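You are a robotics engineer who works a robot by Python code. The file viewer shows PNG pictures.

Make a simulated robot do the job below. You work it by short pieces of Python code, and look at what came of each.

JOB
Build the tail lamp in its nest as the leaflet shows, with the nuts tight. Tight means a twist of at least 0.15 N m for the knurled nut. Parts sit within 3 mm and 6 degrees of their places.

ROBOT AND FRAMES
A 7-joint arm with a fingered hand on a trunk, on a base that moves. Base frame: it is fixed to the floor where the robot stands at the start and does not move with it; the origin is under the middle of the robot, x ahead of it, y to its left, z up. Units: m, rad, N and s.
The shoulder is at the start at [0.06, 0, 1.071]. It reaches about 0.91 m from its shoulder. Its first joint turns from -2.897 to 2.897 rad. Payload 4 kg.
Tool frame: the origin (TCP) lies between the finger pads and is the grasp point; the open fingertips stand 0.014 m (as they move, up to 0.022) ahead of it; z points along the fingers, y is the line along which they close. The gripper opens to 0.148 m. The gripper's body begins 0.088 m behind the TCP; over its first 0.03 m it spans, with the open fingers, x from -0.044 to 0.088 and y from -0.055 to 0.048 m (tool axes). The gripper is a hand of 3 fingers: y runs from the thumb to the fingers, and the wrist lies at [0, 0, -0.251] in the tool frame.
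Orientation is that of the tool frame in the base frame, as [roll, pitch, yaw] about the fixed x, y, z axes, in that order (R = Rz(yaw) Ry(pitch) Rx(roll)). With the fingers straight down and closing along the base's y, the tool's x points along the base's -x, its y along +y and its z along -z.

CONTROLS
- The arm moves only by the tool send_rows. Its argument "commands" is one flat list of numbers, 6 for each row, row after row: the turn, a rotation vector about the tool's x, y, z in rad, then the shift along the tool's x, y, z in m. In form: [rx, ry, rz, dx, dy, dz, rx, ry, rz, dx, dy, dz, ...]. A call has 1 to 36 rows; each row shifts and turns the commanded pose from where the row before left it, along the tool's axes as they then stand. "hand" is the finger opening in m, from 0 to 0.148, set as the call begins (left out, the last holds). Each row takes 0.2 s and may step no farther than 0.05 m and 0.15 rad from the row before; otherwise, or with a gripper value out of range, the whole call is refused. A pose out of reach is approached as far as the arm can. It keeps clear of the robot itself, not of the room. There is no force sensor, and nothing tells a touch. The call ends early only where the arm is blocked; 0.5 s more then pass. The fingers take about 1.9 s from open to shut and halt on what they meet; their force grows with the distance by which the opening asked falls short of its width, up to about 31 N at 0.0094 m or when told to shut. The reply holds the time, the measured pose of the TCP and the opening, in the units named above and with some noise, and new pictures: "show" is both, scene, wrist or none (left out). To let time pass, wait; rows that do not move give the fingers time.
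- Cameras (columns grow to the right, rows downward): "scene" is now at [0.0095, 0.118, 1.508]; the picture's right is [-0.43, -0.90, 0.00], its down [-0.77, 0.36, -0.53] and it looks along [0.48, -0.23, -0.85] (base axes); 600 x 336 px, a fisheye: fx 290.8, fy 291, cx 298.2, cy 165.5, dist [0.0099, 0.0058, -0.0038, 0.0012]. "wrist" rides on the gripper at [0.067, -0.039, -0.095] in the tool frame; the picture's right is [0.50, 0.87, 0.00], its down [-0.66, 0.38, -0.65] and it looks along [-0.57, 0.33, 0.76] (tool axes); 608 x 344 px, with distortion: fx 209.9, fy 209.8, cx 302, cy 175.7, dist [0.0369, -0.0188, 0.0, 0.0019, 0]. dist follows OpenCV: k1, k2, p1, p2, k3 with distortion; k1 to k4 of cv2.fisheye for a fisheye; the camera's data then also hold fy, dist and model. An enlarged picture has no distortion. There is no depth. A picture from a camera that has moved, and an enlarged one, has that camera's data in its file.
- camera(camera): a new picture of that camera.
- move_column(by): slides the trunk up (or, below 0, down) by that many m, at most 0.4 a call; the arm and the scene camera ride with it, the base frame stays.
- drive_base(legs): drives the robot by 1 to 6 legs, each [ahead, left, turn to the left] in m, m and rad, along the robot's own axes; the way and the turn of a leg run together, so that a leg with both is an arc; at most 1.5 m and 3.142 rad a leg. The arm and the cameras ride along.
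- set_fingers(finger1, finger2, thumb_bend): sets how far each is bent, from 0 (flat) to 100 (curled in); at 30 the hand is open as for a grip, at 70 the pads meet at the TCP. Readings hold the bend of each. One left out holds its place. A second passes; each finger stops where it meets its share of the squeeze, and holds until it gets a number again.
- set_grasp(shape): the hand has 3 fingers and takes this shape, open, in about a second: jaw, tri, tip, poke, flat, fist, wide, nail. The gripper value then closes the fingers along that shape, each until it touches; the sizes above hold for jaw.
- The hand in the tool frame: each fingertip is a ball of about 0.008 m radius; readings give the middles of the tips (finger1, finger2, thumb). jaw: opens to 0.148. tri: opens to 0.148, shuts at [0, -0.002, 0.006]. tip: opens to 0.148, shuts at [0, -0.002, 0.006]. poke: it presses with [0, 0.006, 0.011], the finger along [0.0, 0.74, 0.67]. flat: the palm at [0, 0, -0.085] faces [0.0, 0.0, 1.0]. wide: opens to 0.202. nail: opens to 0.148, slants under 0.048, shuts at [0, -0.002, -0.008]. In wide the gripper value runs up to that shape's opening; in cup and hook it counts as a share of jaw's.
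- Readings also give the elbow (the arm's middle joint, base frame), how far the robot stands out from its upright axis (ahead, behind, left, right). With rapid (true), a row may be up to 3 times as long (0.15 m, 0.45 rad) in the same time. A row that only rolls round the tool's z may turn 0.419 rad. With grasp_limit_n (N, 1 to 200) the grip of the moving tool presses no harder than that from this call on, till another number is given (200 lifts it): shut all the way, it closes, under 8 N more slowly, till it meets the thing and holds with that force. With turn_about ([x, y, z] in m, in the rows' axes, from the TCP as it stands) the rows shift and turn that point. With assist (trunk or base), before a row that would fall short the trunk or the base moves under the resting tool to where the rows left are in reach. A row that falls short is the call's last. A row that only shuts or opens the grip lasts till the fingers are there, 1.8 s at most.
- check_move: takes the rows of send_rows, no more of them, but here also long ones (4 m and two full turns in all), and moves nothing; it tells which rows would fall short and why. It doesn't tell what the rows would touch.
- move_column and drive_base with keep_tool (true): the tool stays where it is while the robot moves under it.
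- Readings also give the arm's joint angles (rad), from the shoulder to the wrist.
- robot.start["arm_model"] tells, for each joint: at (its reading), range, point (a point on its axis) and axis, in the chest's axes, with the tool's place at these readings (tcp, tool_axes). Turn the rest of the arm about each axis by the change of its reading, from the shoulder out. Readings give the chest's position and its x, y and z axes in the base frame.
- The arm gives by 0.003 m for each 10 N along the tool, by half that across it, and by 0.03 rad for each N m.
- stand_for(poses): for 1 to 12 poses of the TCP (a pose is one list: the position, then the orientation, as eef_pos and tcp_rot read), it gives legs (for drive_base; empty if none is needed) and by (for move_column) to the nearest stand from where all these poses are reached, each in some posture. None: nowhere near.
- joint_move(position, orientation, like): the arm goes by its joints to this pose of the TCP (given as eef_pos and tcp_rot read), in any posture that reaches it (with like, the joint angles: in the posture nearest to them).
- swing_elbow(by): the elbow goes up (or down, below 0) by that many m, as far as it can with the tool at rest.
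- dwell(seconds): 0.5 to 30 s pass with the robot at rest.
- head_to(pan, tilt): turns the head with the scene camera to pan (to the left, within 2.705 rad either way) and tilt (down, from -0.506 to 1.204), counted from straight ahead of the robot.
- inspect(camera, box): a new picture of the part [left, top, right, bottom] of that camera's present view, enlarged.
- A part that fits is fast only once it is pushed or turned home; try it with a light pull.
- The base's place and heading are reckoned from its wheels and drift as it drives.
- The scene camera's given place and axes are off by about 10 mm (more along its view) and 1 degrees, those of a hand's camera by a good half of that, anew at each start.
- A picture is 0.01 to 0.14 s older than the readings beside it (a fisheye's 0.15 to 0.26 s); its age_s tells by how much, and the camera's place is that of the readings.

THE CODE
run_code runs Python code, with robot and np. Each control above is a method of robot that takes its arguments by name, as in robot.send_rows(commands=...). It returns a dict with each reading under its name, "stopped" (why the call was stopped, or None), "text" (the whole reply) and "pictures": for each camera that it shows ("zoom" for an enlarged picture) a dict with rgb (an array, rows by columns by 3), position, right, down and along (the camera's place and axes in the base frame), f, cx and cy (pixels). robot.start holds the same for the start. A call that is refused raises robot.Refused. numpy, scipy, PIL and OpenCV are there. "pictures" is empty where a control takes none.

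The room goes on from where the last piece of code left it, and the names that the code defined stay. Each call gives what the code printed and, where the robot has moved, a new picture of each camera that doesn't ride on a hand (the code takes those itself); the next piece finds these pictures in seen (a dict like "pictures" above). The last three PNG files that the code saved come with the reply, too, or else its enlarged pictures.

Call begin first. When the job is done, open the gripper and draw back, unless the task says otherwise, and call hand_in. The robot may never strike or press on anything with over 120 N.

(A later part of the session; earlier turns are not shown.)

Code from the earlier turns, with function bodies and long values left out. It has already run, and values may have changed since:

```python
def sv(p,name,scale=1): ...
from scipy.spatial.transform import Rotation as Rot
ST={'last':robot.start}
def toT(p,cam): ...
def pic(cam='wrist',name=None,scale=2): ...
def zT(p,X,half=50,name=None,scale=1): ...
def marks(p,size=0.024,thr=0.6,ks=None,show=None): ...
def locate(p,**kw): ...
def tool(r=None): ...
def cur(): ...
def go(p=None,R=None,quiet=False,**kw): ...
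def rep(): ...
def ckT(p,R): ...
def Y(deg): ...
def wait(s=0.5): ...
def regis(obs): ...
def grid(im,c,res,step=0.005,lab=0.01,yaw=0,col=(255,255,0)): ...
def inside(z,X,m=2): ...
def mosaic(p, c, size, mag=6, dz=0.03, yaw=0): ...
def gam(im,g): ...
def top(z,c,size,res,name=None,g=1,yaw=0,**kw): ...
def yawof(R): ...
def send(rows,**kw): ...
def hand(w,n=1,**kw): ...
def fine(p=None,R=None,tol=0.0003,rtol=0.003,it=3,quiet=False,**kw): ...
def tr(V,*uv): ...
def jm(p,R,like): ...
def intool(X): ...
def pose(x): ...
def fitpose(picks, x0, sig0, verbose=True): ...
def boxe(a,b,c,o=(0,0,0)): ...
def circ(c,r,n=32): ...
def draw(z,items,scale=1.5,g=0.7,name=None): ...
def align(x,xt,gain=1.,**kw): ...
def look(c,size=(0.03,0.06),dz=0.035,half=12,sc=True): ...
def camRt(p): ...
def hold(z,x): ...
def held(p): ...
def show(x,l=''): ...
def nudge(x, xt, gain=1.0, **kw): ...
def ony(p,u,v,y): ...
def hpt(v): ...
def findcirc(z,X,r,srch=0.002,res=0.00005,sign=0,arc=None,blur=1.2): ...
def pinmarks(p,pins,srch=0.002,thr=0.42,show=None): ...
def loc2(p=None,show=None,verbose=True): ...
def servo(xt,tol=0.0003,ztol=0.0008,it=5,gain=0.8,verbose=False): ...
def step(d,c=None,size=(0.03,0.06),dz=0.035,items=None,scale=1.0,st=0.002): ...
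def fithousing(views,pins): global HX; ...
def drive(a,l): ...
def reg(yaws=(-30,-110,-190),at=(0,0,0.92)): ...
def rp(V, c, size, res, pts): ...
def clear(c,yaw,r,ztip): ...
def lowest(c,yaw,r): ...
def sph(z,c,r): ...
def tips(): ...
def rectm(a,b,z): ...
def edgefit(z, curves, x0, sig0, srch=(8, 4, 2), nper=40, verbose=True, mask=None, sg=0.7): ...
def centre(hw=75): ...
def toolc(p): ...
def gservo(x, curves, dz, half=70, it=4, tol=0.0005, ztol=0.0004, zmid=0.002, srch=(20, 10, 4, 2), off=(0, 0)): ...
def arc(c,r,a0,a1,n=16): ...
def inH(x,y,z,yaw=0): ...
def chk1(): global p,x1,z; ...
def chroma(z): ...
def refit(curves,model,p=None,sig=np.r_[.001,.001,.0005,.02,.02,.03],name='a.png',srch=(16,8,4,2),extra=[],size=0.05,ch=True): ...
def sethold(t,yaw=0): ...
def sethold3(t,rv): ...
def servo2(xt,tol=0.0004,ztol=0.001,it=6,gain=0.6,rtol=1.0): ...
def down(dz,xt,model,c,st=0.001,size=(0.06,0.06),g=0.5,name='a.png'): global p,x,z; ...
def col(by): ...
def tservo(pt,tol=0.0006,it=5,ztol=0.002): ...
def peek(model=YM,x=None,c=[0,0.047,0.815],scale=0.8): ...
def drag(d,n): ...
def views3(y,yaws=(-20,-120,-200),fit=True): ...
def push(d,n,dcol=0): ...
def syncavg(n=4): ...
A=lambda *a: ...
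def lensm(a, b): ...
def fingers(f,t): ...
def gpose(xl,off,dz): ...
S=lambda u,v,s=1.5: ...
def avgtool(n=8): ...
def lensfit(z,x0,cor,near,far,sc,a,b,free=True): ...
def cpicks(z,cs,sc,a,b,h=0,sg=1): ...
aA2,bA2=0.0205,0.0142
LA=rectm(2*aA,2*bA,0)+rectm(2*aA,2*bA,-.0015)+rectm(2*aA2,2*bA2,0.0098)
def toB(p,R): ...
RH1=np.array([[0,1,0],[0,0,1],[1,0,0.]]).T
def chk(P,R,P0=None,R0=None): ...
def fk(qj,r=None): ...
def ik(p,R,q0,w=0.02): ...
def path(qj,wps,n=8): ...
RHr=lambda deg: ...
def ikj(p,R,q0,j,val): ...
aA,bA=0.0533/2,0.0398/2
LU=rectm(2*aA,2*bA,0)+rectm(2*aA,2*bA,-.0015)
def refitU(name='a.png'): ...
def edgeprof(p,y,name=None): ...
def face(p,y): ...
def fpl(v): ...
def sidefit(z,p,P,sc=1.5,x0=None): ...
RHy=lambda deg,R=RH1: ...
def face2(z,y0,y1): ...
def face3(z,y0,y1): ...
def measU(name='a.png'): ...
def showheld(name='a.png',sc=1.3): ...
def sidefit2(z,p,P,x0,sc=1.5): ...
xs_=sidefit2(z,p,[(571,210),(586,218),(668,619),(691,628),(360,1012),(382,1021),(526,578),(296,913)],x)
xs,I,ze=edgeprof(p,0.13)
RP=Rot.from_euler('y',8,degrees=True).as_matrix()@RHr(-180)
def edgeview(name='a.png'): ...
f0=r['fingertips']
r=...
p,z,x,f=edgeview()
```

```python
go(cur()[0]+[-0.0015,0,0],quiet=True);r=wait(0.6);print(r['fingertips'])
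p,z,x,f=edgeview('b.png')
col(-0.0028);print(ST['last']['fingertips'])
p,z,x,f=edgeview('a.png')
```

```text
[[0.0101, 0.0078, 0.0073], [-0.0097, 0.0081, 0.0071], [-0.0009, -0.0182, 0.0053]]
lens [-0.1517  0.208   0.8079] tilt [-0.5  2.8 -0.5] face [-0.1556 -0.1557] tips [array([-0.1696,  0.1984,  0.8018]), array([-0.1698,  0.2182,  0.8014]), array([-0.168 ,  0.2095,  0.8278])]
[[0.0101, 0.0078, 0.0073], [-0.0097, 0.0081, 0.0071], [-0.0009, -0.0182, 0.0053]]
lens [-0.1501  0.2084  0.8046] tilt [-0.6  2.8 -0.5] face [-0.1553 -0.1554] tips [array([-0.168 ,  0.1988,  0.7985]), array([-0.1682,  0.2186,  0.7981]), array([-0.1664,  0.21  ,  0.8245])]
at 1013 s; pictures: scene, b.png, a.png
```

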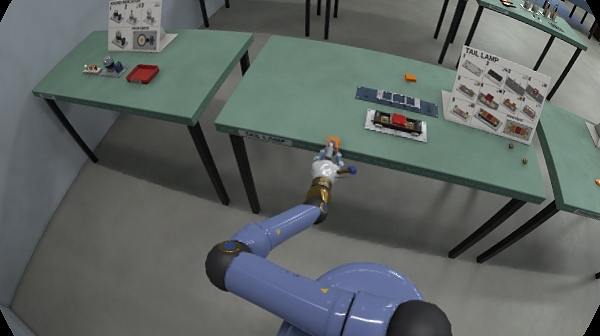

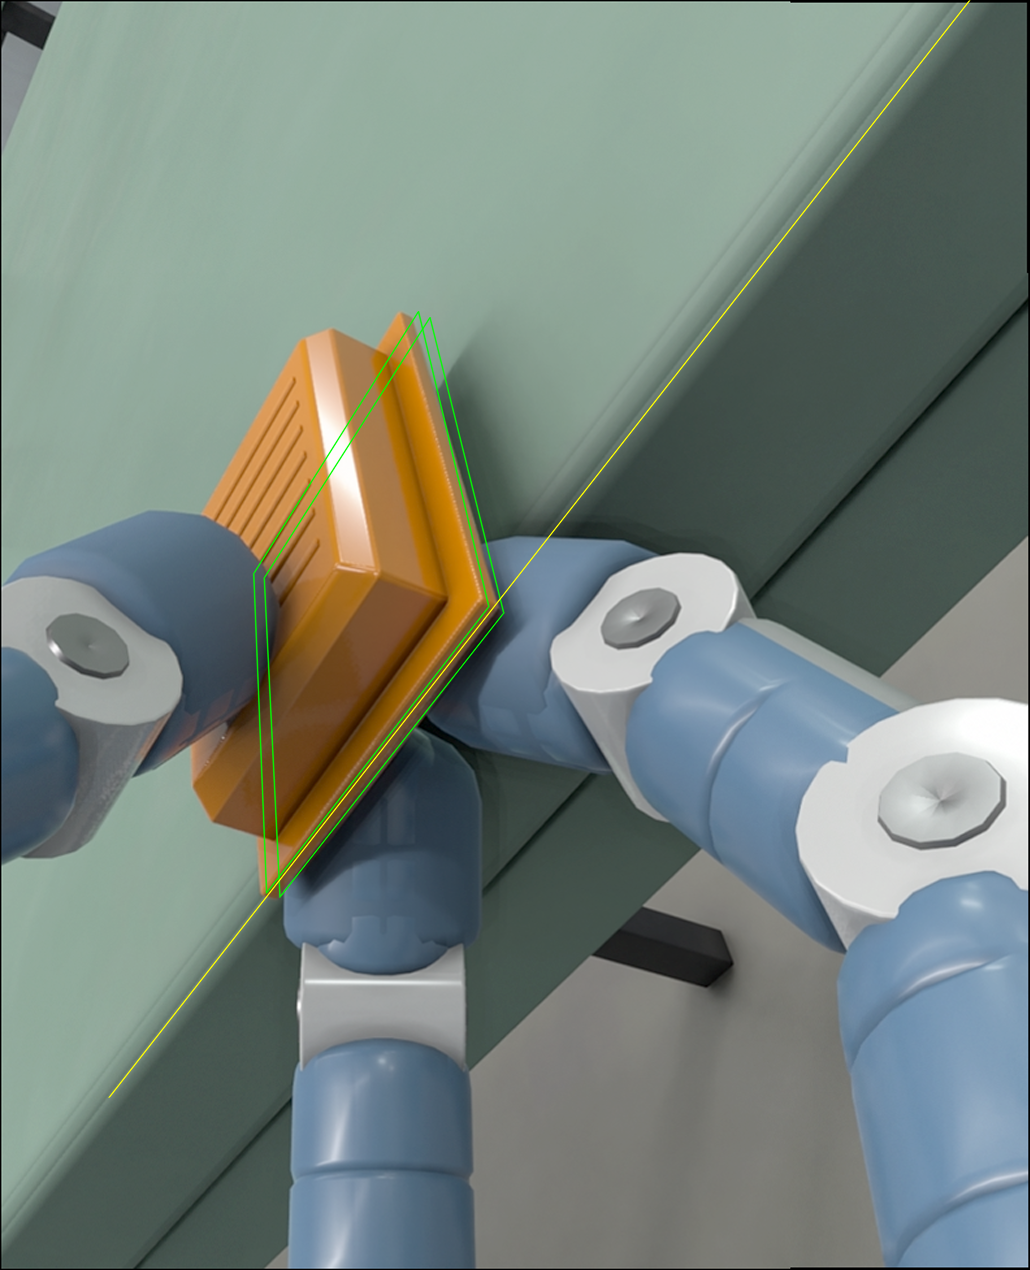

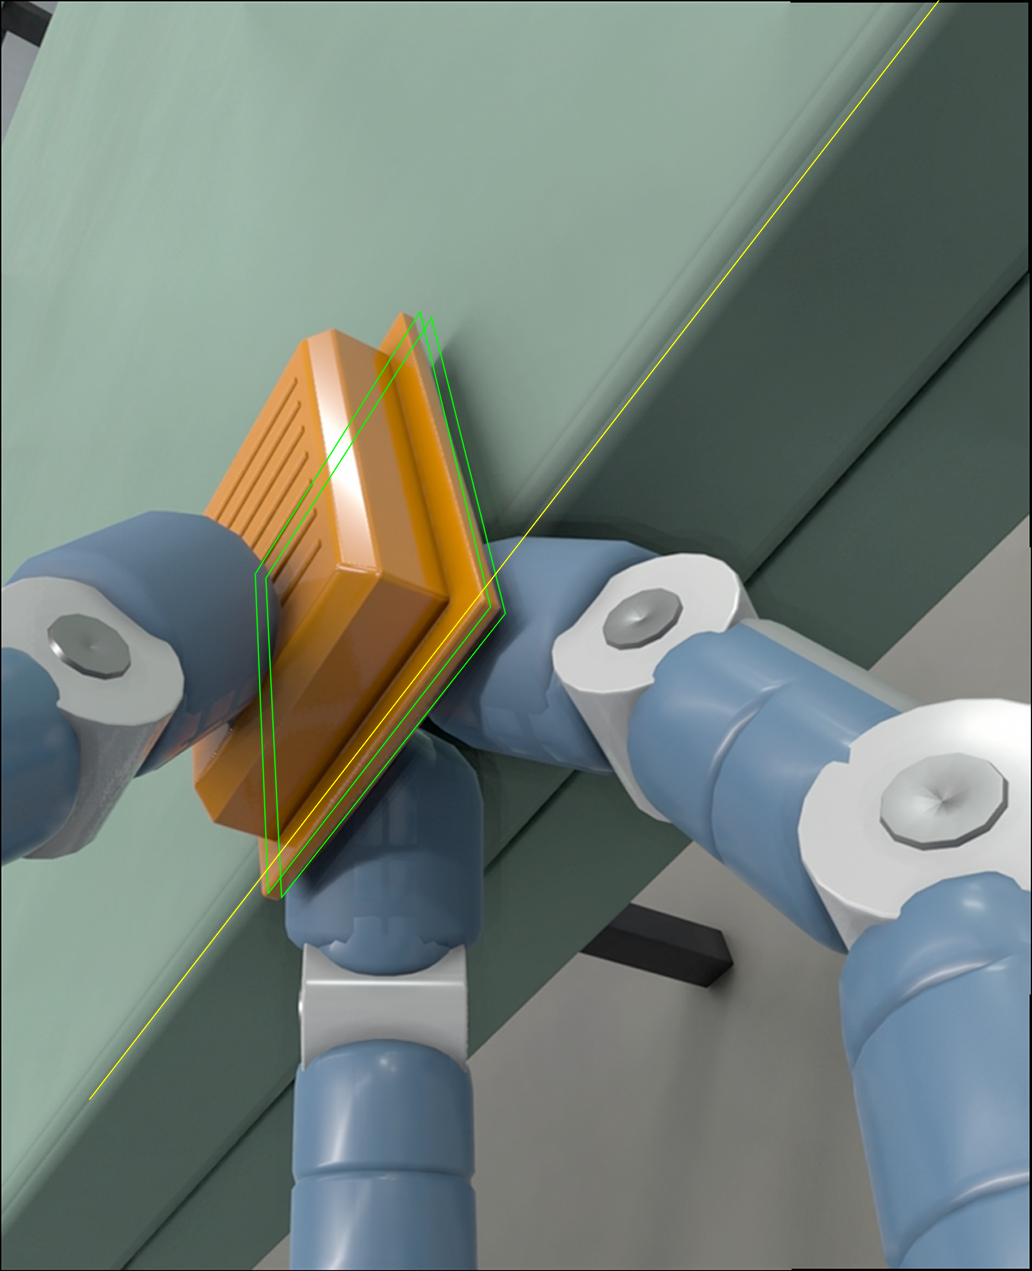

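```python
go(cur()[0]+[0.0012,0,0],quiet=True);r=wait(0.6);print(r['fingertips'])
col(-0.0012);print(ST['last']['fingertips'])
for tb in(64.3,63.3,62.2,61,59):
    r=robot.set_fingers(thumb_bend=tb);ST['last']=r;print(tb,r['bend'],r['fingertips'],r['gripper_width'])
p,z,x,f=edgeview('b.png')
col(-0.004);print(ST['last']['fingertips'])
p,z,x,f=edgeview('a.png')
```

```text
[[0.0106, 0.0079, 0.0057], [-0.01, 0.0073, 0.0068], [0.0, -0.0191, 0.0067]]
[[0.0104, 0.0093, 0.0057], [-0.0099, 0.0084, 0.0068], [0.0001, -0.0178, 0.0061]]
64.3 [67.0, 67.0, 65.0] [[0.0104, 0.0093, 0.0057], [-0.0114, 0.006, 0.0074], [-0.0008, -0.0199, 0.0072]] 0.0155
63.3 [67.0, 68.0, 63.0] [[0.0113, 0.0082, 0.0064], [-0.0114, 0.0028, 0.0052], [-0.0006, -0.0233, 0.0076]] 0.0181
62.2 [67.0, 68.0, 62.0] [[0.0113, 0.0082, 0.0064], [-0.011, 0.0039, 0.0061], [0.0001, -0.0256, 0.0079]] 0.0205
61 [67.0, 68.0, 61.0] [[0.0113, 0.0082, 0.0064], [-0.011, 0.0039, 0.0061], [-0.0003, -0.0248, 0.0059]] 0.0197
59 [67.0, 68.0, 59.0] [[0.0113, 0.0082, 0.0064], [-0.011, 0.0039, 0.0061], [-0.0006, -0.0293, 0.0058]] 0.0237
lens [-0.1492  0.2064  0.8036] tilt [-0.5  2.9 -0.4] face [-0.1547 -0.1547] tips [array([-0.1681,  0.1956,  0.7973]), array([-0.1678,  0.2179,  0.8015]), array([-0.1635,  0.2078,  0.8344])]
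[[0.0113, 0.0082, 0.0064], [-0.0111, 0.0027, 0.0057], [-0.0006, -0.0293, 0.0058]]
lens [-0.1507  0.2073  0.7988] tilt [-0.5  2.8 -0.5] face [-0.157  -0.1571] tips [array([-0.1696,  0.1965,  0.7924]), array([-0.1695,  0.2189,  0.7978]), array([-0.165 ,  0.2086,  0.8296])]
at 1022 s; pictures: scene, b.png, a.png
```

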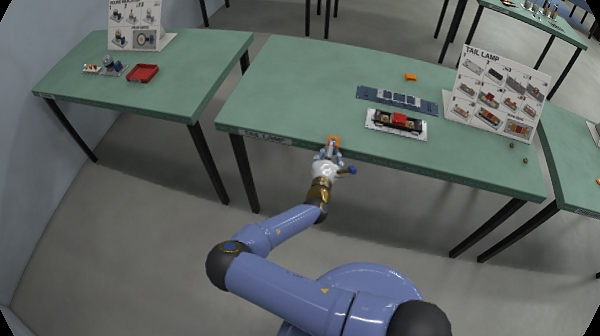

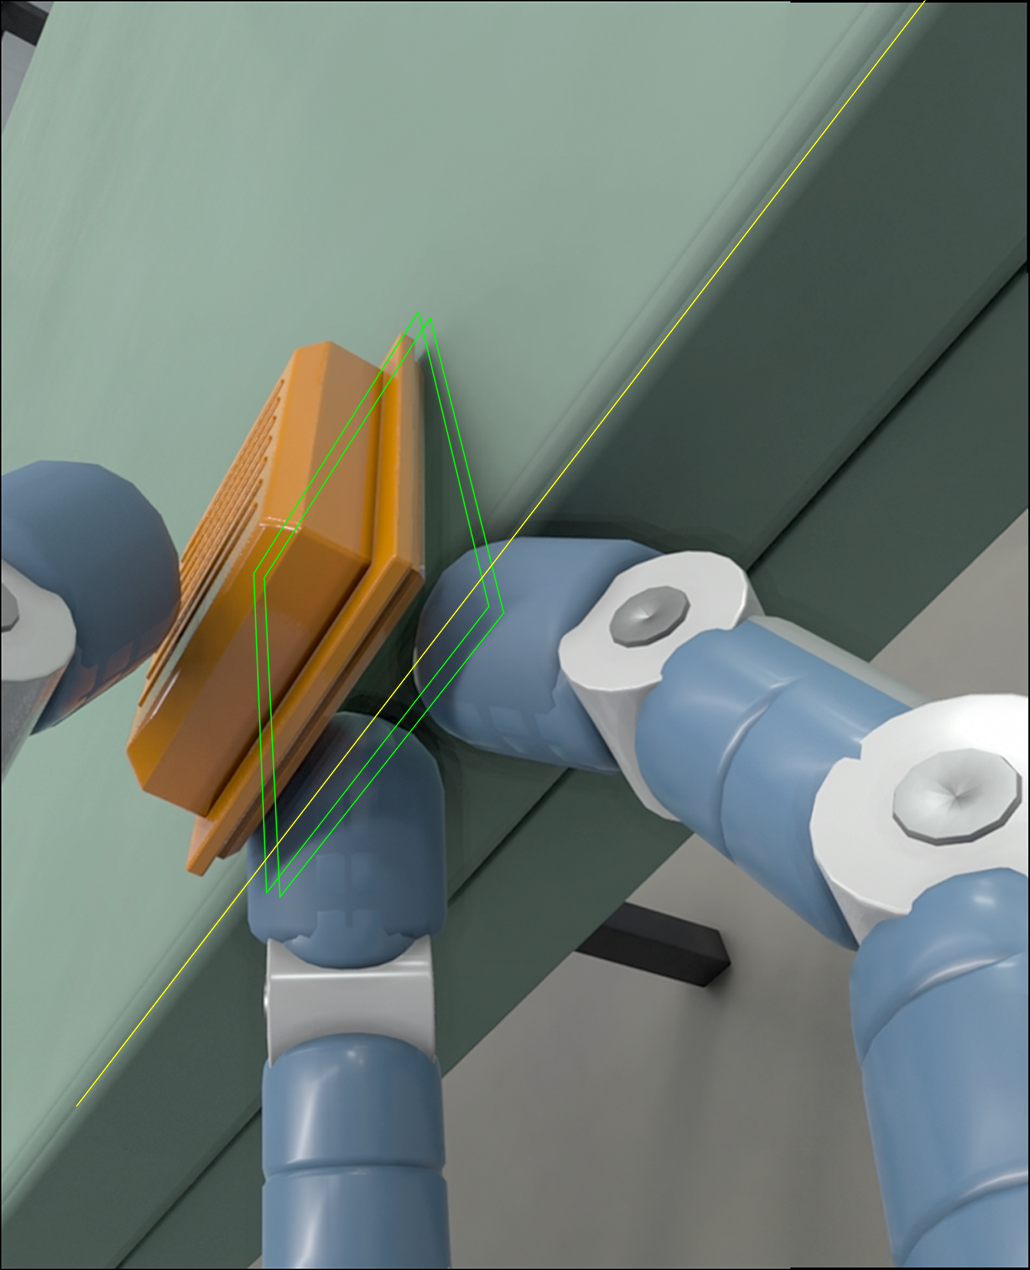

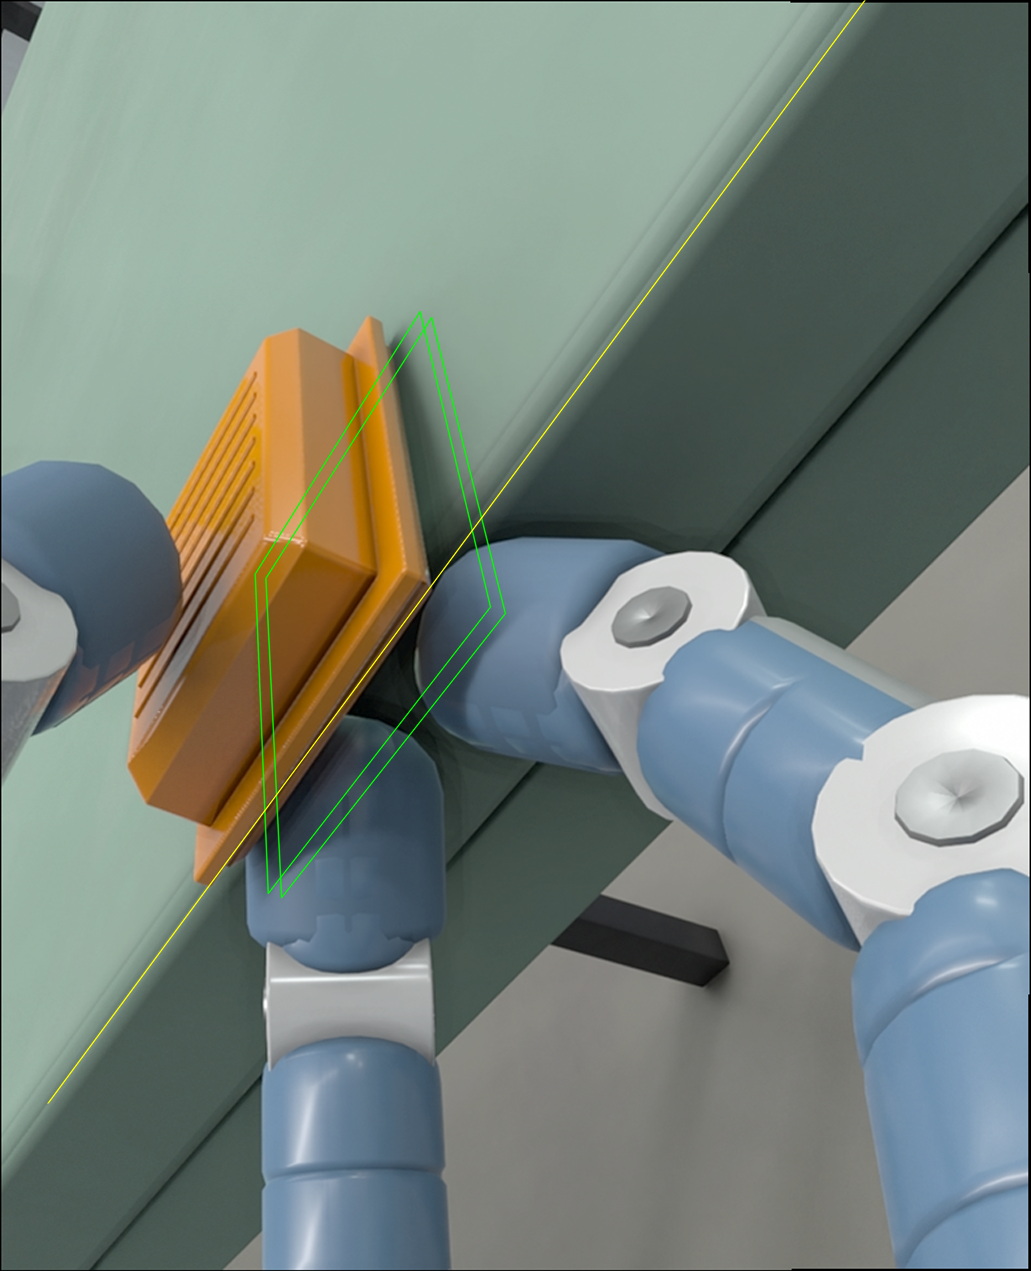

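```python
xs_=sidefit2(z,p,[(370,316),(382,322),(406,570),(424,579),(194,879),(208,886),(302,545),(148,802)],x,1.3)
r=robot.set_fingers(thumb_bend=56);r=robot.set_fingers(finger1=67,finger2=67.5);ST['last']=r;r=wait(0.6);print(r['bend'],r['fingertips'])
p,z,x,f=edgeview('a.png')
```

```text
pos [-150.13  209.47  804.73] rot deg [179.46   3.73  -9.98] sd [0.25 0.16 0.13] [0.18 0.21 0.22] res [ 0.2 -0.3  0.   0.1 -0.5  0.8 -0.1 -0.1 -1.8 -1.1 -0.5 -0.7  4.2  1.5  1.2  1.2]
in tool [-0.0016 -0.0067  0.024 ] tilt [-0.2  6.4  2.4]
f1 [-18.5  12.2  14.4] [-0.1696  0.1965  0.7924]
f2 [-18.1 -10.2   8.9] [-0.1695  0.2189  0.7978]
th [-17.6   0.3 -23.1] [-0.165   0.2086  0.8296]
[67.0, 67.0, 56.0] [[0.0105, 0.0072, 0.0058], [-0.0113, 0.0039, 0.0058], [-0.0001, -0.0342, 0.0059]]
lens [-0.1506  0.2073  0.7988] tilt [-0.5  2.8 -0.5] face [-0.1569 -0.157 ] tips [array([-0.1699,  0.1973,  0.7935]), array([-0.1695,  0.2191,  0.7966]), array([-0.1641,  0.2082,  0.8344])]
at 1024 s; pictures: scene, a.png
```

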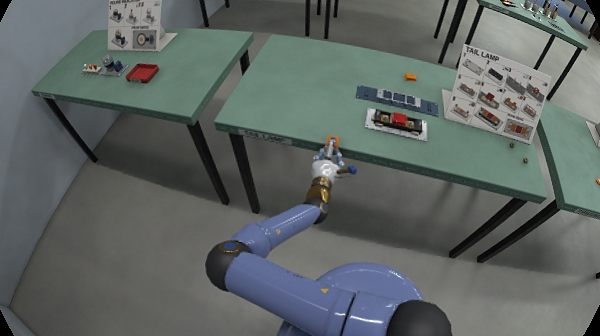

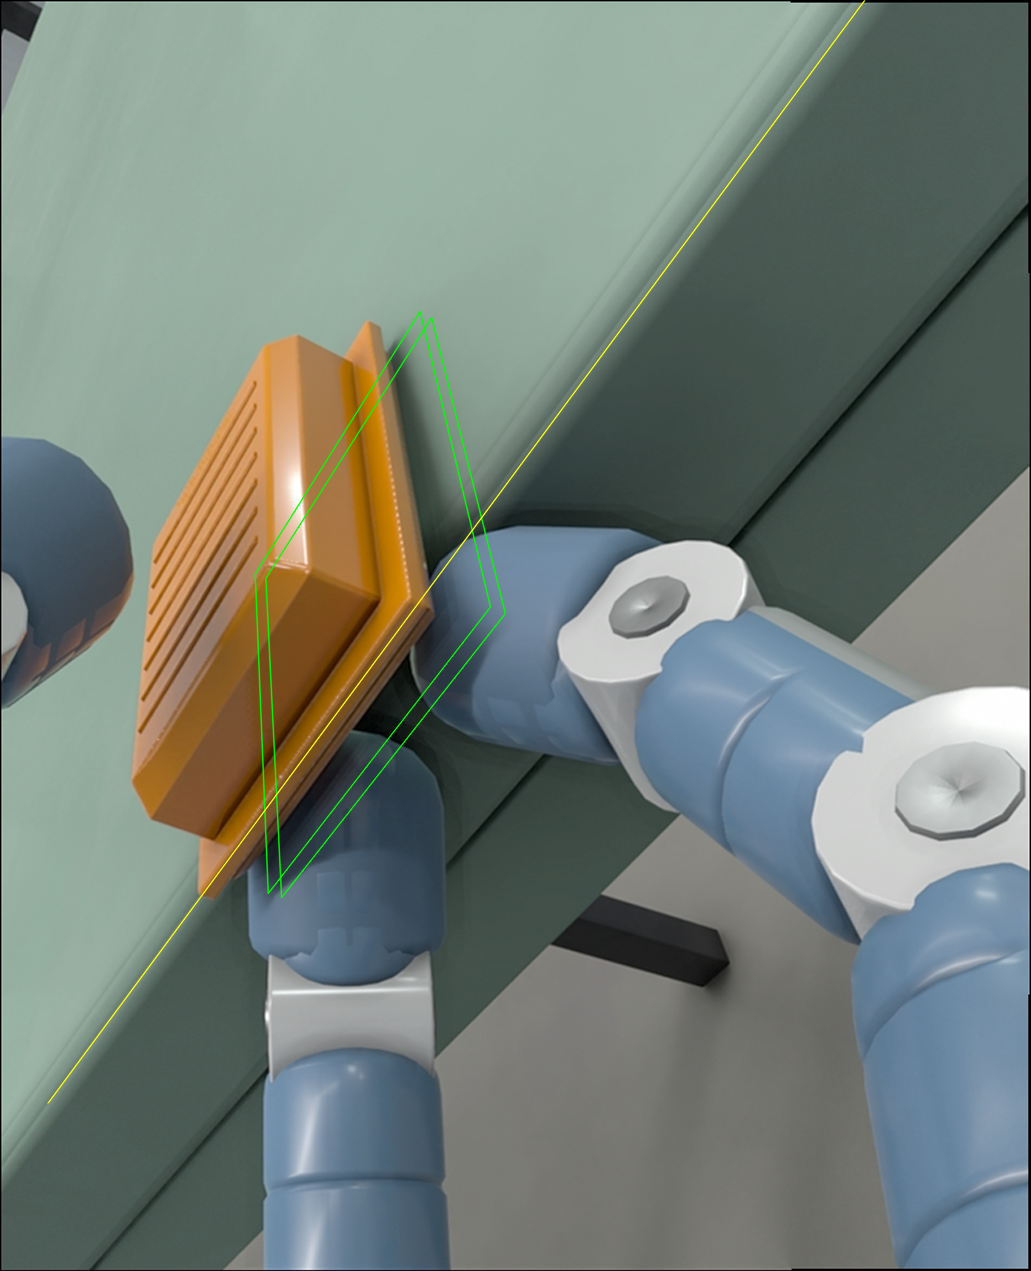

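```python
xs_=sidefit2(z,p,[(368,321),(380,327),(412,598),(430,607),(198,892),(212,899),(306,570),(152,819)],xs_,1.3)
s=pic('scene');zs=zT(s,[-0.155,0.21,0.805],22,name='a.png',scale=1.5)
draw(zs,[(LU,xs_,(0,255,0)),([[[-0.157,0.15,0.8],[-0.157,0.27,0.8]]],np.zeros(6),(255,255,0))],scale=1.5,name='b.png')
```

```text
pos [-150.4   210.49  804.2 ] rot deg [179.97   1.44  -7.24] sd [0.25 0.16 0.13] [0.18 0.21 0.23] res [ 0.2 -0.3 -0.   0.1 -0.4  1.1 -0.1 -0.1 -2.1 -1.4 -0.6 -0.7  4.9  2.   1.2  0.5]
in tool [-0.0026 -0.0062  0.0237] tilt [0.1 4.6 0.9]
f1 [-18.8  12.9  12.2] [-0.1699  0.1973  0.7935]
f2 [-18.3  -8.9   9.1] [-0.1695  0.2191  0.7966]
th [-16.2   2.  -29. ] [-0.1641  0.2082  0.8344]
at 1024 s; pictures: a.png, b.png
```

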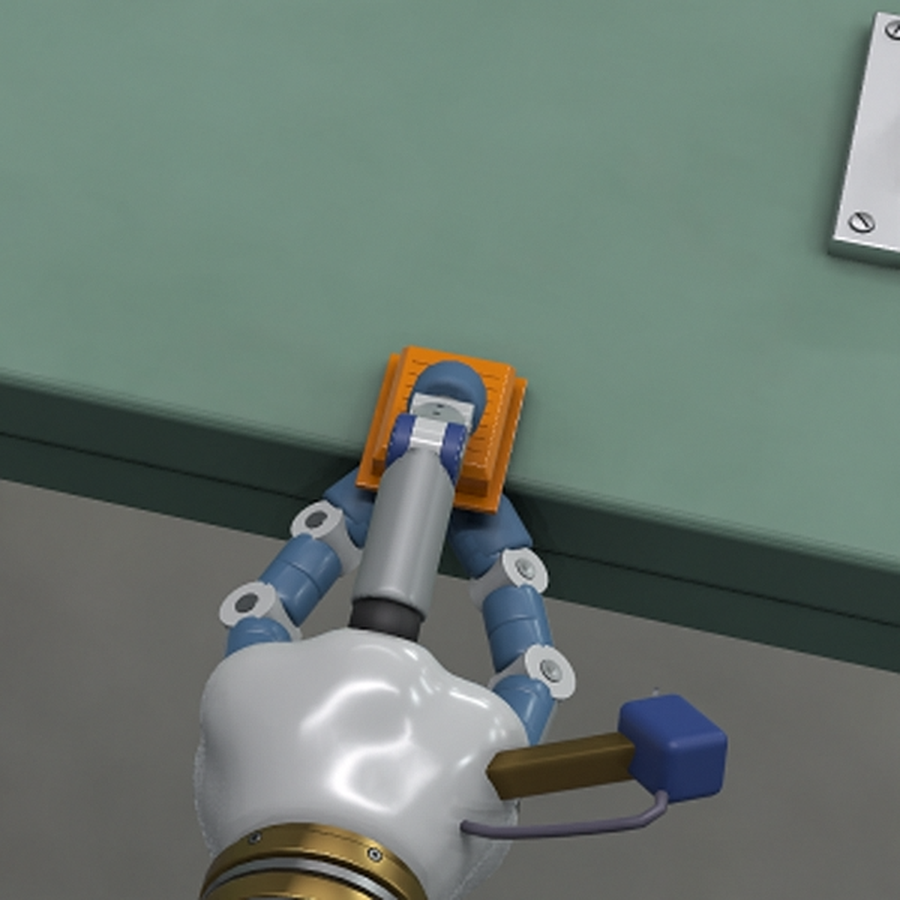

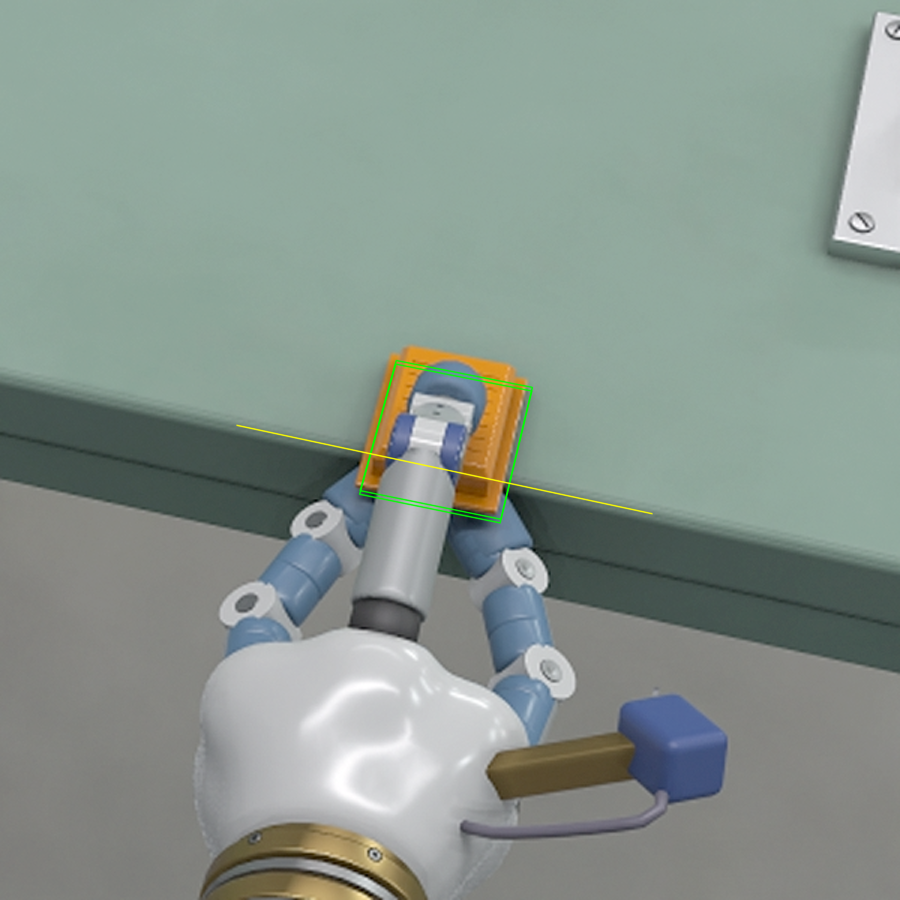

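```python
col(-0.003);print(ST['last']['fingertips'])
col(-0.0025);print(ST['last']['fingertips'])
p=pic();z=mosaic(p,xs_[:3]-[0.008,0,0.012],(0.07,0.07),mag=6,dz=0.03);sv(z,'a.png',1.5)
```

```text
[[0.0105, 0.0072, 0.0058], [-0.0113, 0.0039, 0.0058], [-0.0001, -0.0342, 0.0059]]
[[0.0105, 0.0072, 0.0058], [-0.0125, 0.006, 0.0055], [-0.0001, -0.0342, 0.0059]]
at 1027 s; pictures: scene, a.png
```

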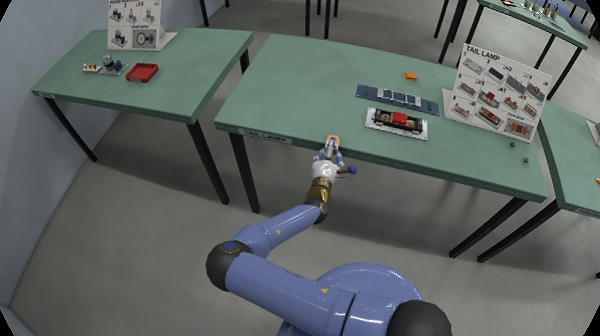

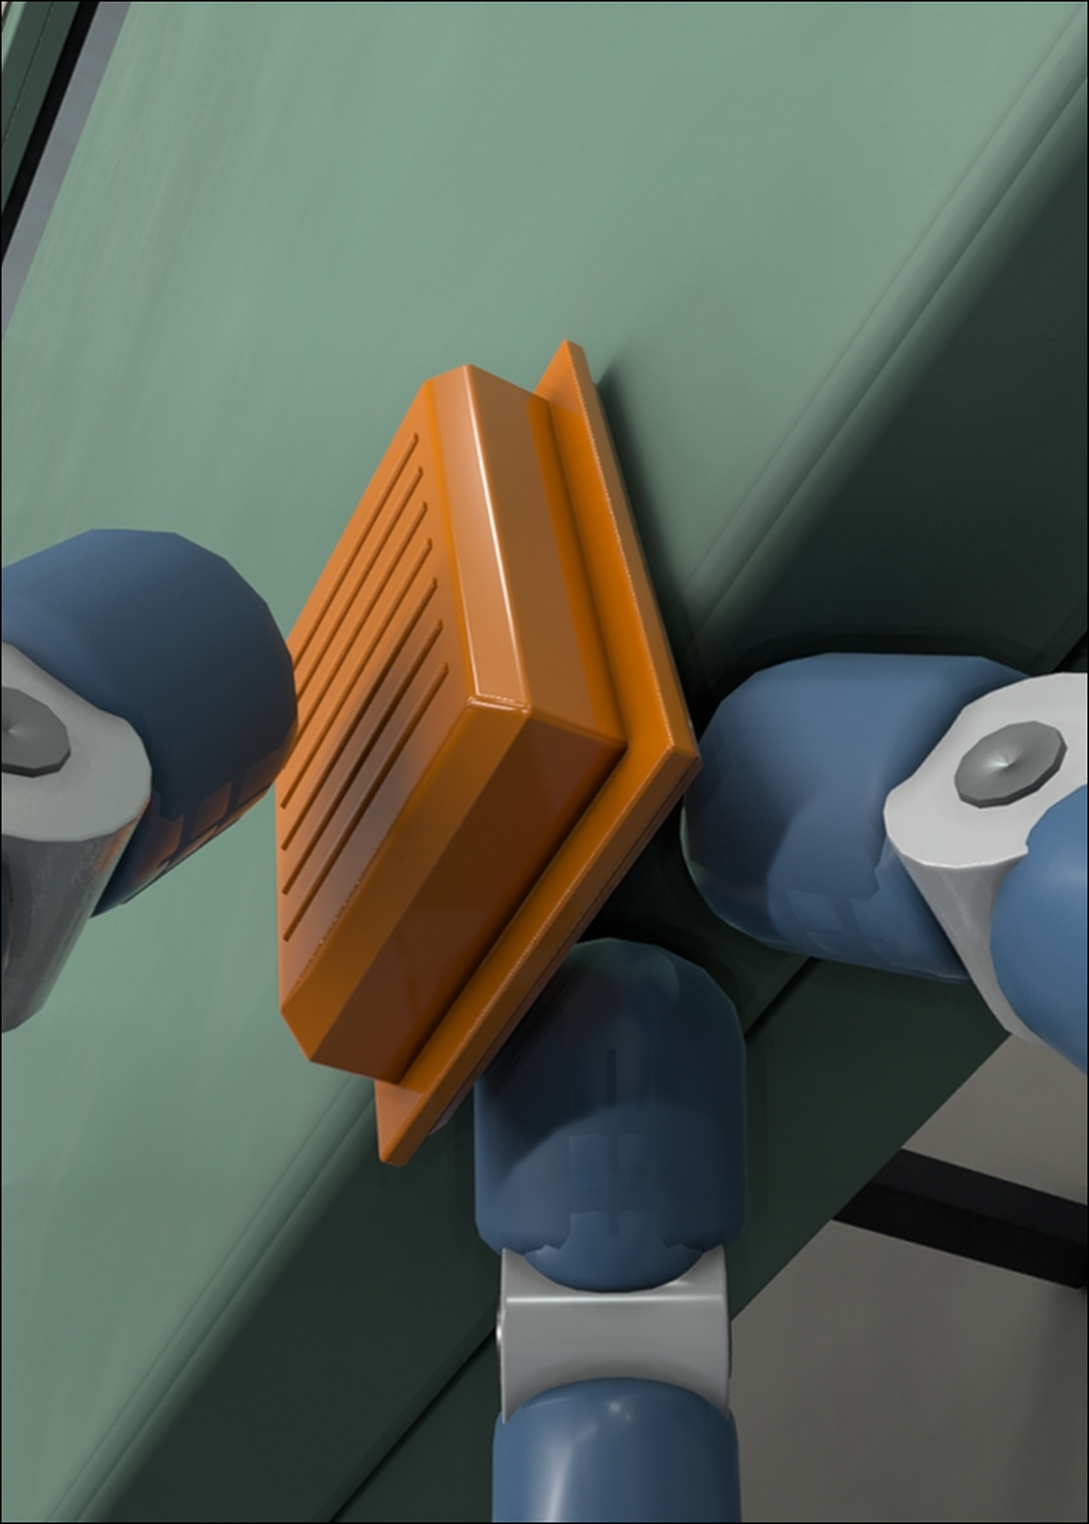

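```python
xs_=sidefit2(z,p,[(567,340),(583,347),(674,744),(699,757),(381,1159),(401,1167),(529,712),(312,1063)],xs_,1.5)
print(cur()[0],tool()[0],face(p,0.14))
```

```text
pos [-149.39  211.67  801.41] rot deg [179.83   1.95  -0.1 ] sd [0.2  0.13 0.1 ] [0.15 0.18 0.2 ] res [-0.  -0.6  0.4  0.9 -0.3  1.3  0.2  0.2 -2.2 -2.1 -0.8 -0.7  3.9  2.   1.6  0.1]
in tool [-0.0022 -0.0091  0.0229] tilt [-0.2  0.1  1.2]
f1 [-19.5  12.4  13.8] [-0.1686  0.1988  0.7877]
f2 [-19.1 -10.6  12.6] [-0.1688  0.2218  0.7888]
th [-13.4   1.8 -27.2] [-0.1627  0.2097  0.8286]
[-0.175  0.209  0.797] [-0.1738  0.2084  0.7953] (np.float64(-0.15433921826342828), np.float64(-0.1622000000000014))
at 1027 s; pictures: 3687_zoom.png
```

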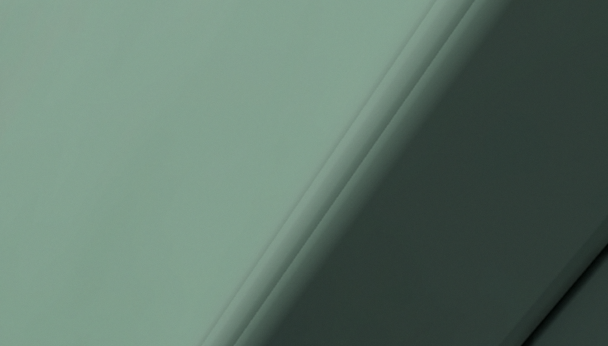

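```python
col(-0.003)
go(cur()[0]+[-0.024,0.002,0],step=0.003,quiet=True);wait(0.5)
r=robot.set_fingers(finger1=66,finger2=66);ST['last']=r
col(0.017)
c0=cur()[0]
go(c0+[0.0215,0,0],step=0.0015,quiet=True);r=wait(0.6);rep();print(r['fingertips'])
p=pic();z=mosaic(p,xs_[:3]+[0.005,0,-0.012],(0.07,0.08),mag=5,dz=0.03);sv(z,'a.png',1.3)
go(c0+[-0.03,0,0],step=0.005,quiet=True)
go([-0.25,0.21,0.88],step=0.02,quiet=True)
```

```text
t 1036.7 T [-0.1782  0.2118  0.8094] err [-0.7  0.8 -1.6] rot [-4. -0.  1.] w 0.0287 bend [66.0, 66.0, 56.0] j7 -2.344
[[0.0124, 0.0079, 0.0056], [-0.0128, 0.0071, 0.0054], [-0.0001, -0.0342, 0.0059]]
at 1040 s; pictures: scene, a.png
```

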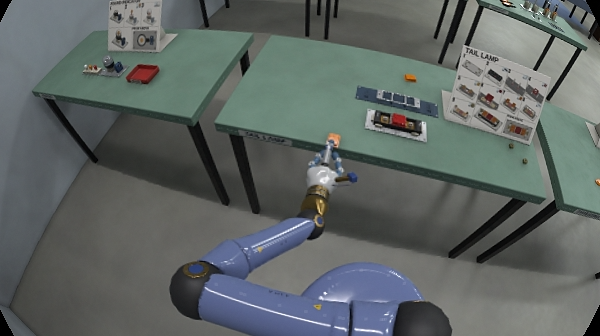

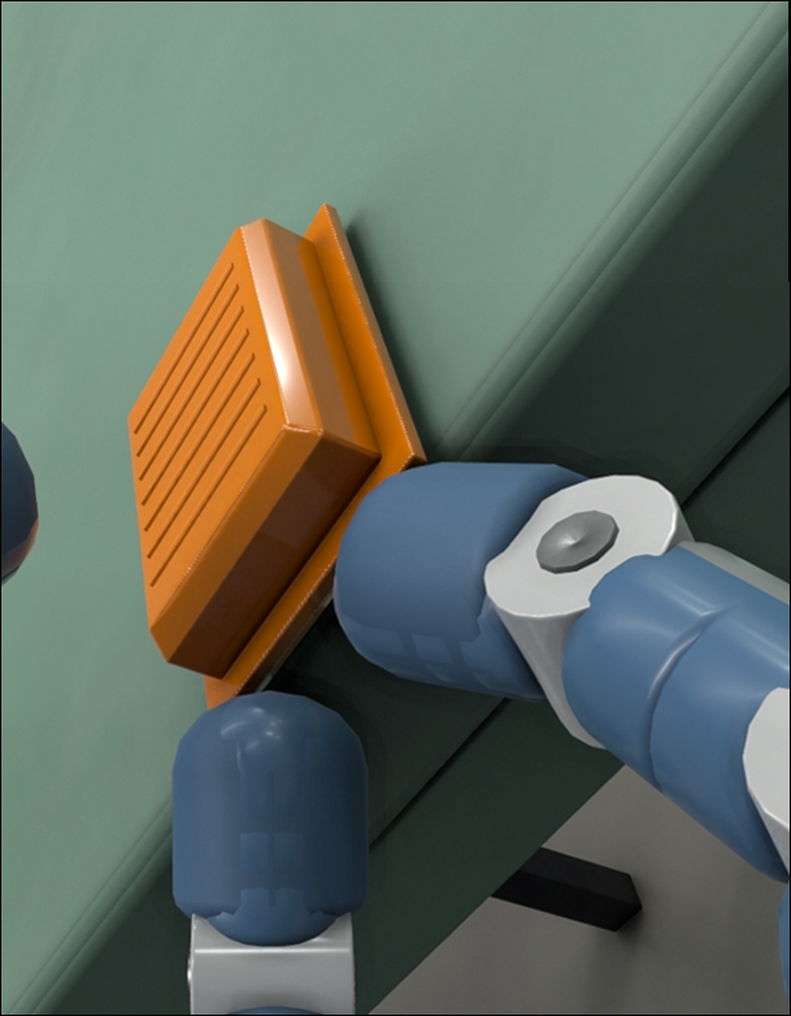

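```python
go([-0.25,0.21,0.89],RHr(-90),rstep=0.13,quiet=True)
go(None,RH1,rstep=0.13,quiet=True)
go([-0.27,0.22,0.93],Y(-90),rstep=0.07,step=0.02);print(ST['last']['joint angles'],ST['last']['trunk travel left (down, up)'])
r=robot.set_grasp(shape='jaw');ST['last']=r
drive(0.355,0.02);syncavg()
r=robot.head_to(pan=-0.15,tilt=1.08);ST['last']=r
reg();print(ST['last']['trunk travel left (down, up)'],ST['last']['joint angles'])
go([-0.11,0.212,0.88],Y(-90));wait(0.6)
xa=np.r_[-0.137,0.212,0.8048,0,0,0.02]
p=pic();z=mosaic(p,xa[:3],(0.09,0.09),mag=5,dz=0.012)
LAc=[[[-aA,bA,-.0015],[aA,bA,-.0015]],[[-aA,bA,0],[-aA,-bA,0]],[[aA,bA,0],[aA,0,0]]]
draw(z,[(LA,xa,(0,255,0))],scale=1.3,name='a.png')
```

```text
t 1051.6 T [-0.2687  0.2182  0.9272] err [ 1.3 -1.8 -2.8] rot [-3. -7.  6.] w 0.0288 bend [66.0, 66.0, 56.0] j7 -0.012
[-0.939, 0.826, -0.744, 1.607, 0.644, 0.963, -0.012] [-0.564, 0.026]
None [0.084, -0.0122, -0.195] T base [-0.4298  0.0272  0.    ]
shift [ 1.75  1.11 -1.15] rms 1.05 9
[-0.564, 0.026] [-0.834, 0.766, -1.154, 2.168, 0.969, 0.88, 0.833]
t 1074.5 T [-0.1102  0.2121  0.8803] err [-0.2  0.1  0.3] rot [-3. -3.  4.] w 0.1476 bend [30.0, 30.0, 30.0] j7 -0.091
at 1075 s; pictures: scene, a.png
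```

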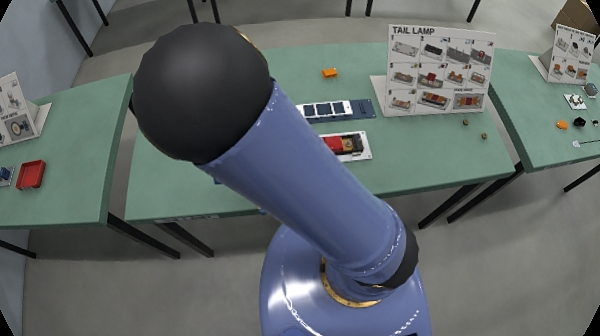

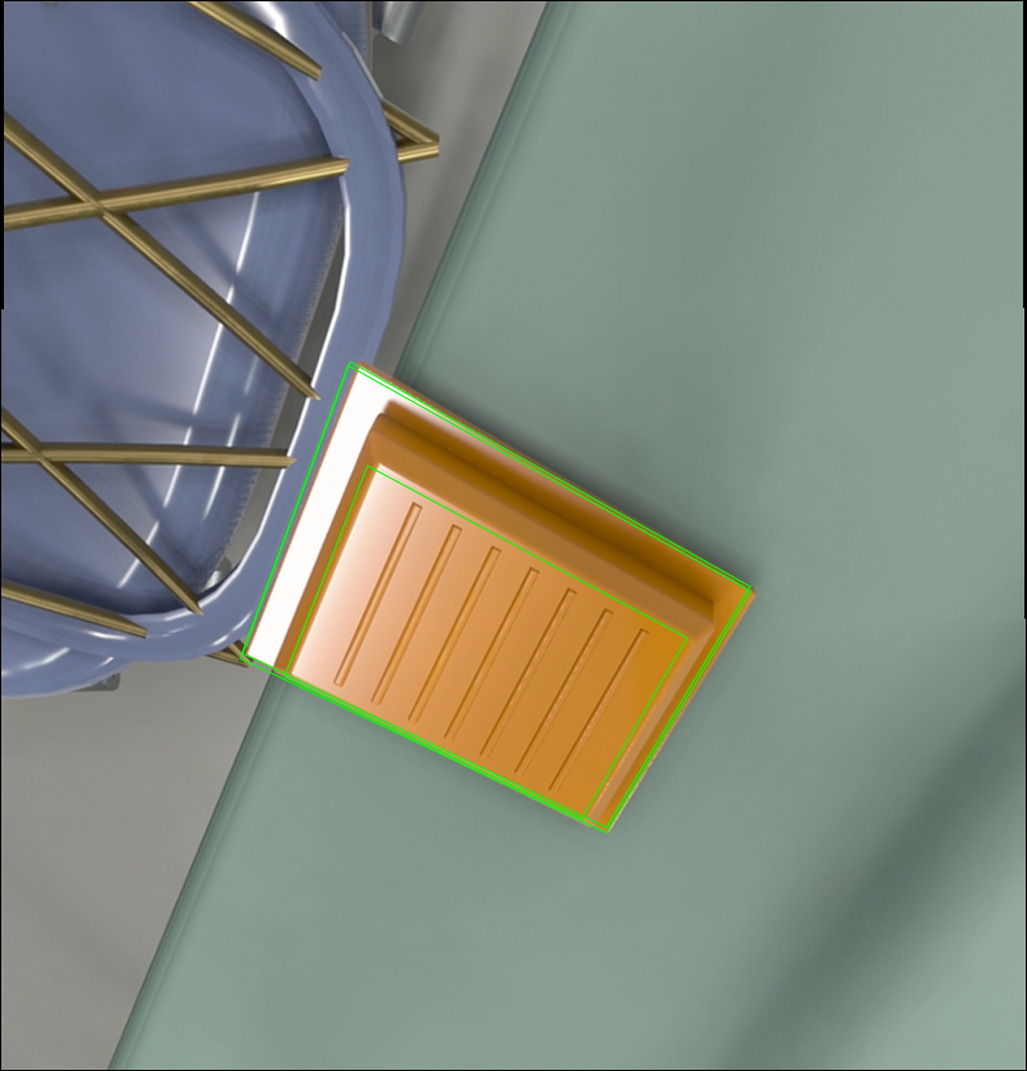

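```python
def fitA(x0,name='a.png',zs=0.0008):
    p=pic();z=mosaic(p,x0[:3],(0.075,0.075),mag=5,dz=0.012)
    x=edgefit(chroma(z),LAc,x0,np.r_[.003,.003,zs,1e-4,1e-4,.03],srch=(24,12,4,2))
    pc,Rc=toolc(p);tl=Rc.T@(x[:3]-pc);print('in tool',tl,tool()[0])
    draw(z,[(LA,x,(0,255,0))],scale=1.2,name=name);return x,tl,Rc
LA=rectm(2*aA,2*bA,0)+rectm(2*aA,2*bA,-.0015)+rectm(2*aA2,2*bA2,0.0098)
r=robot.set_fingers(finger1=66,finger2=66,thumb_bend=40);ST['last']=r
x1,tl,Rc=fitA(xa,'b.png')
pp,RR=gpose(x1,0.0254,0.0127+0.015)
go(pp,RR,step=0.01);wait(1.0)
for i in range(3):
    x1,tl,Rc=fitA(x1)
    d=Rc@np.r_[tl[0],tl[1]+0.0254,0]
    if np.linalg.norm(d)<0.0007: break
    go(cur()[0]+d*0.8,quiet=True,step=0.003);wait(0.6)
print(ST['last']['fingertips'])
```

```text
edge fit [-136.52  212.22  804.69] [ 0.   -0.    0.19] n 160 med 0.02 in 0.99
in tool [-0.0018 -0.0262  0.0759] [-0.1102  0.2121  0.8804]
t 1077.9 T [-0.1133  0.2129  0.8312] err [-2.2  0.6 -1.2] rot [-6. -3. -3.] w 0.0704 bend [57.0, 57.0, 41.0] j7 -0.278
edge fit [-137.63  213.47  804.62] [ 0.  -0.   0.2] n 160 med 0.07 in 0.99
in tool [-0.0029 -0.0241  0.0268] [-0.1131  0.2128  0.8314]
edge fit [-136.32  210.6   804.62] [ 0.   -0.    0.12] n 160 med 0.03 in 1.0
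in tool [ 0.     -0.0265  0.0275] [-0.1105  0.2095  0.8311]
edge fit [-135.98  210.15  803.3 ] [0.   0.   0.27] n 117 med 0.18 in 0.97
in tool [-0.0022 -0.0256  0.0281] [-0.1101  0.2111  0.8318]
[[0.0123, 0.0081, 0.0066], [-0.0131, 0.0077, 0.0055], [0.0002, -0.0644, 0.0059]]
at 1082 s; pictures: scene, b.png, a.png
```

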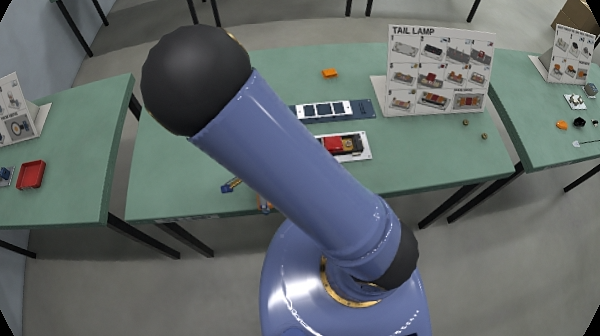

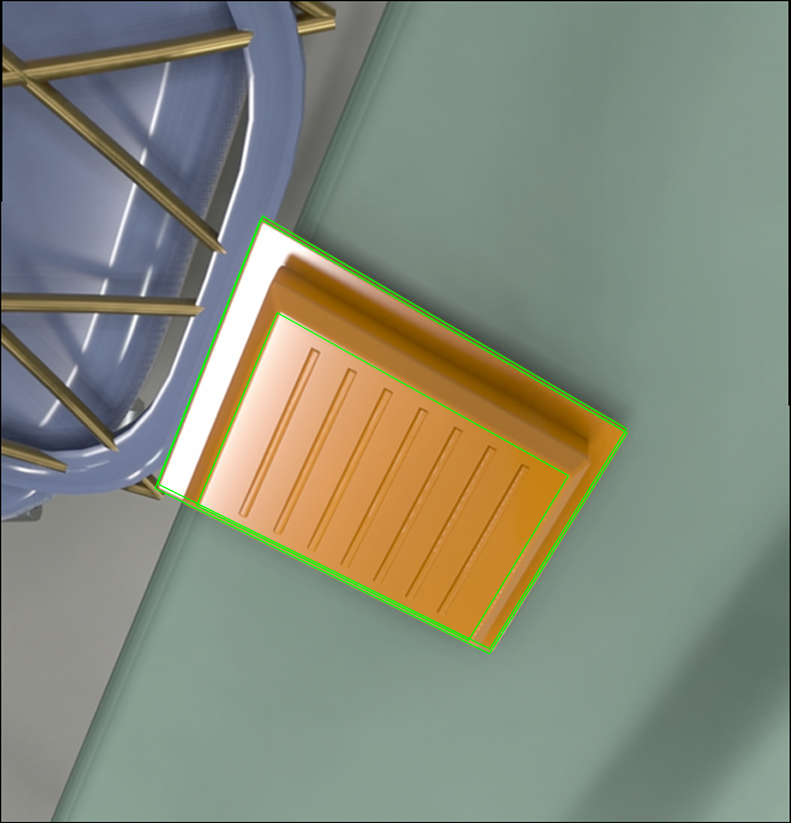

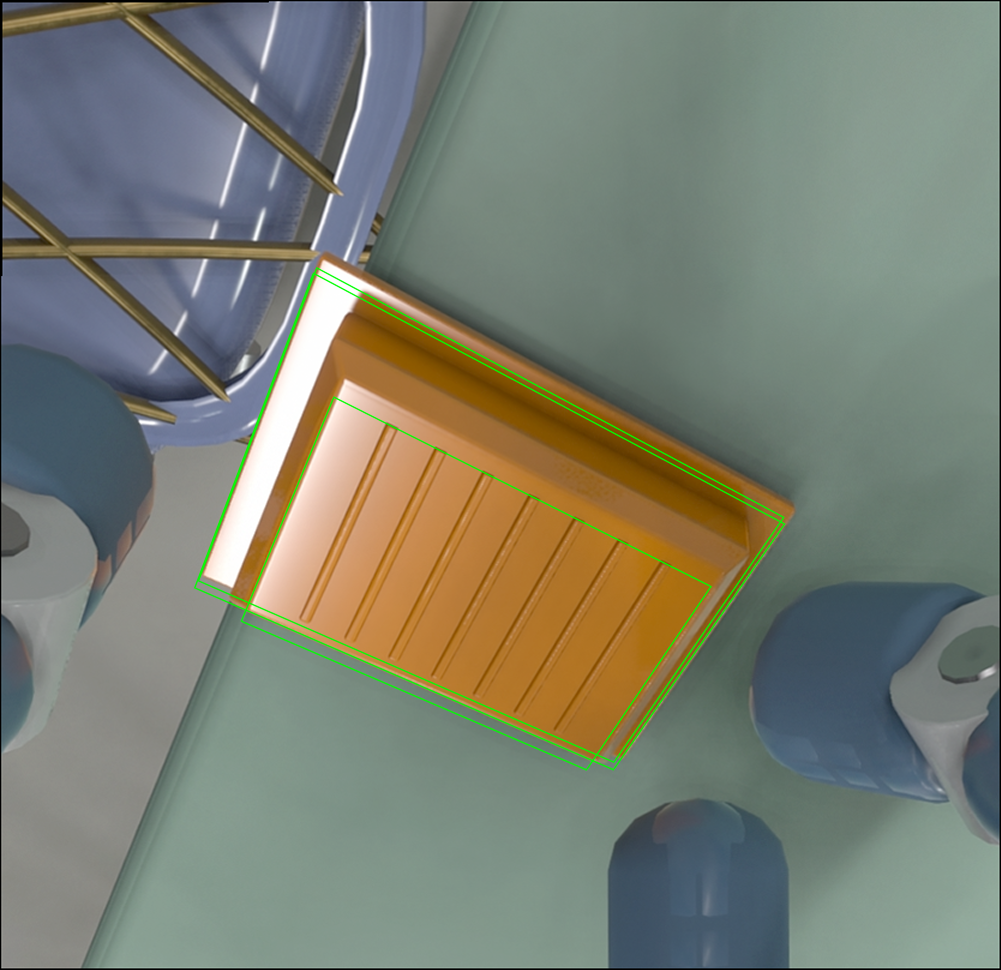

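```python
LAc=[[[-aA,bA,-.0015],[aA,bA,-.0015]],[[-aA,bA,0],[-aA,-bA,0]],[[aA,bA,0],[aA,0,0]],[[-aA2,-bA2,0.0098],[aA2-0.003,-bA2,0.0098]]]
def fitA(x0,name='a.png',zs=0.0012):
    p=pic();z=mosaic(p,x0[:3],(0.075,0.075),mag=5,dz=0.012)
    x=edgefit(chroma(z),LAc,x0,np.r_[.003,.003,zs,1e-4,1e-4,.03],srch=(40,24,12,4,2))
    pc,Rc=toolc(p);tl=Rc.T@(x[:3]-pc);print('in tool',tl,tool()[0])
    draw(z,[(LA,x,(0,255,0))],scale=1.2,name=name);return x,tl,Rc
x1=np.r_[-0.1365,0.212,0.8046,0,0,0.003]
for i in range(3):
    x1,tl,Rc=fitA(x1)
    d=Rc@np.r_[tl[0],tl[1]+0.0254,0]
    if np.linalg.norm(d)<0.0009 or i==2: break
    go(cur()[0]+d*0.7,quiet=True,step=0.003);wait(0.6)
```

```text
edge fit [-135.4   212.42  805.81] [-0.    0.    0.33] n 214 med 0.36 in 1.0
in tool [ 0.002  -0.0252  0.0269] [-0.1115  0.2087  0.8309]
edge fit [-136.37  212.77  806.12] [-0.    0.    0.36] n 214 med 0.36 in 1.0
in tool [ 0.0009 -0.0253  0.0266] [-0.1115  0.2083  0.8315]
edge fit [-136.92  212.67  806.39] [-0.    0.    0.44] n 214 med 0.34 in 1.0
in tool [-0.0002 -0.0255  0.0264] [-0.1102  0.2104  0.8315]
at 1084 s; pictures: scene, a.png
```

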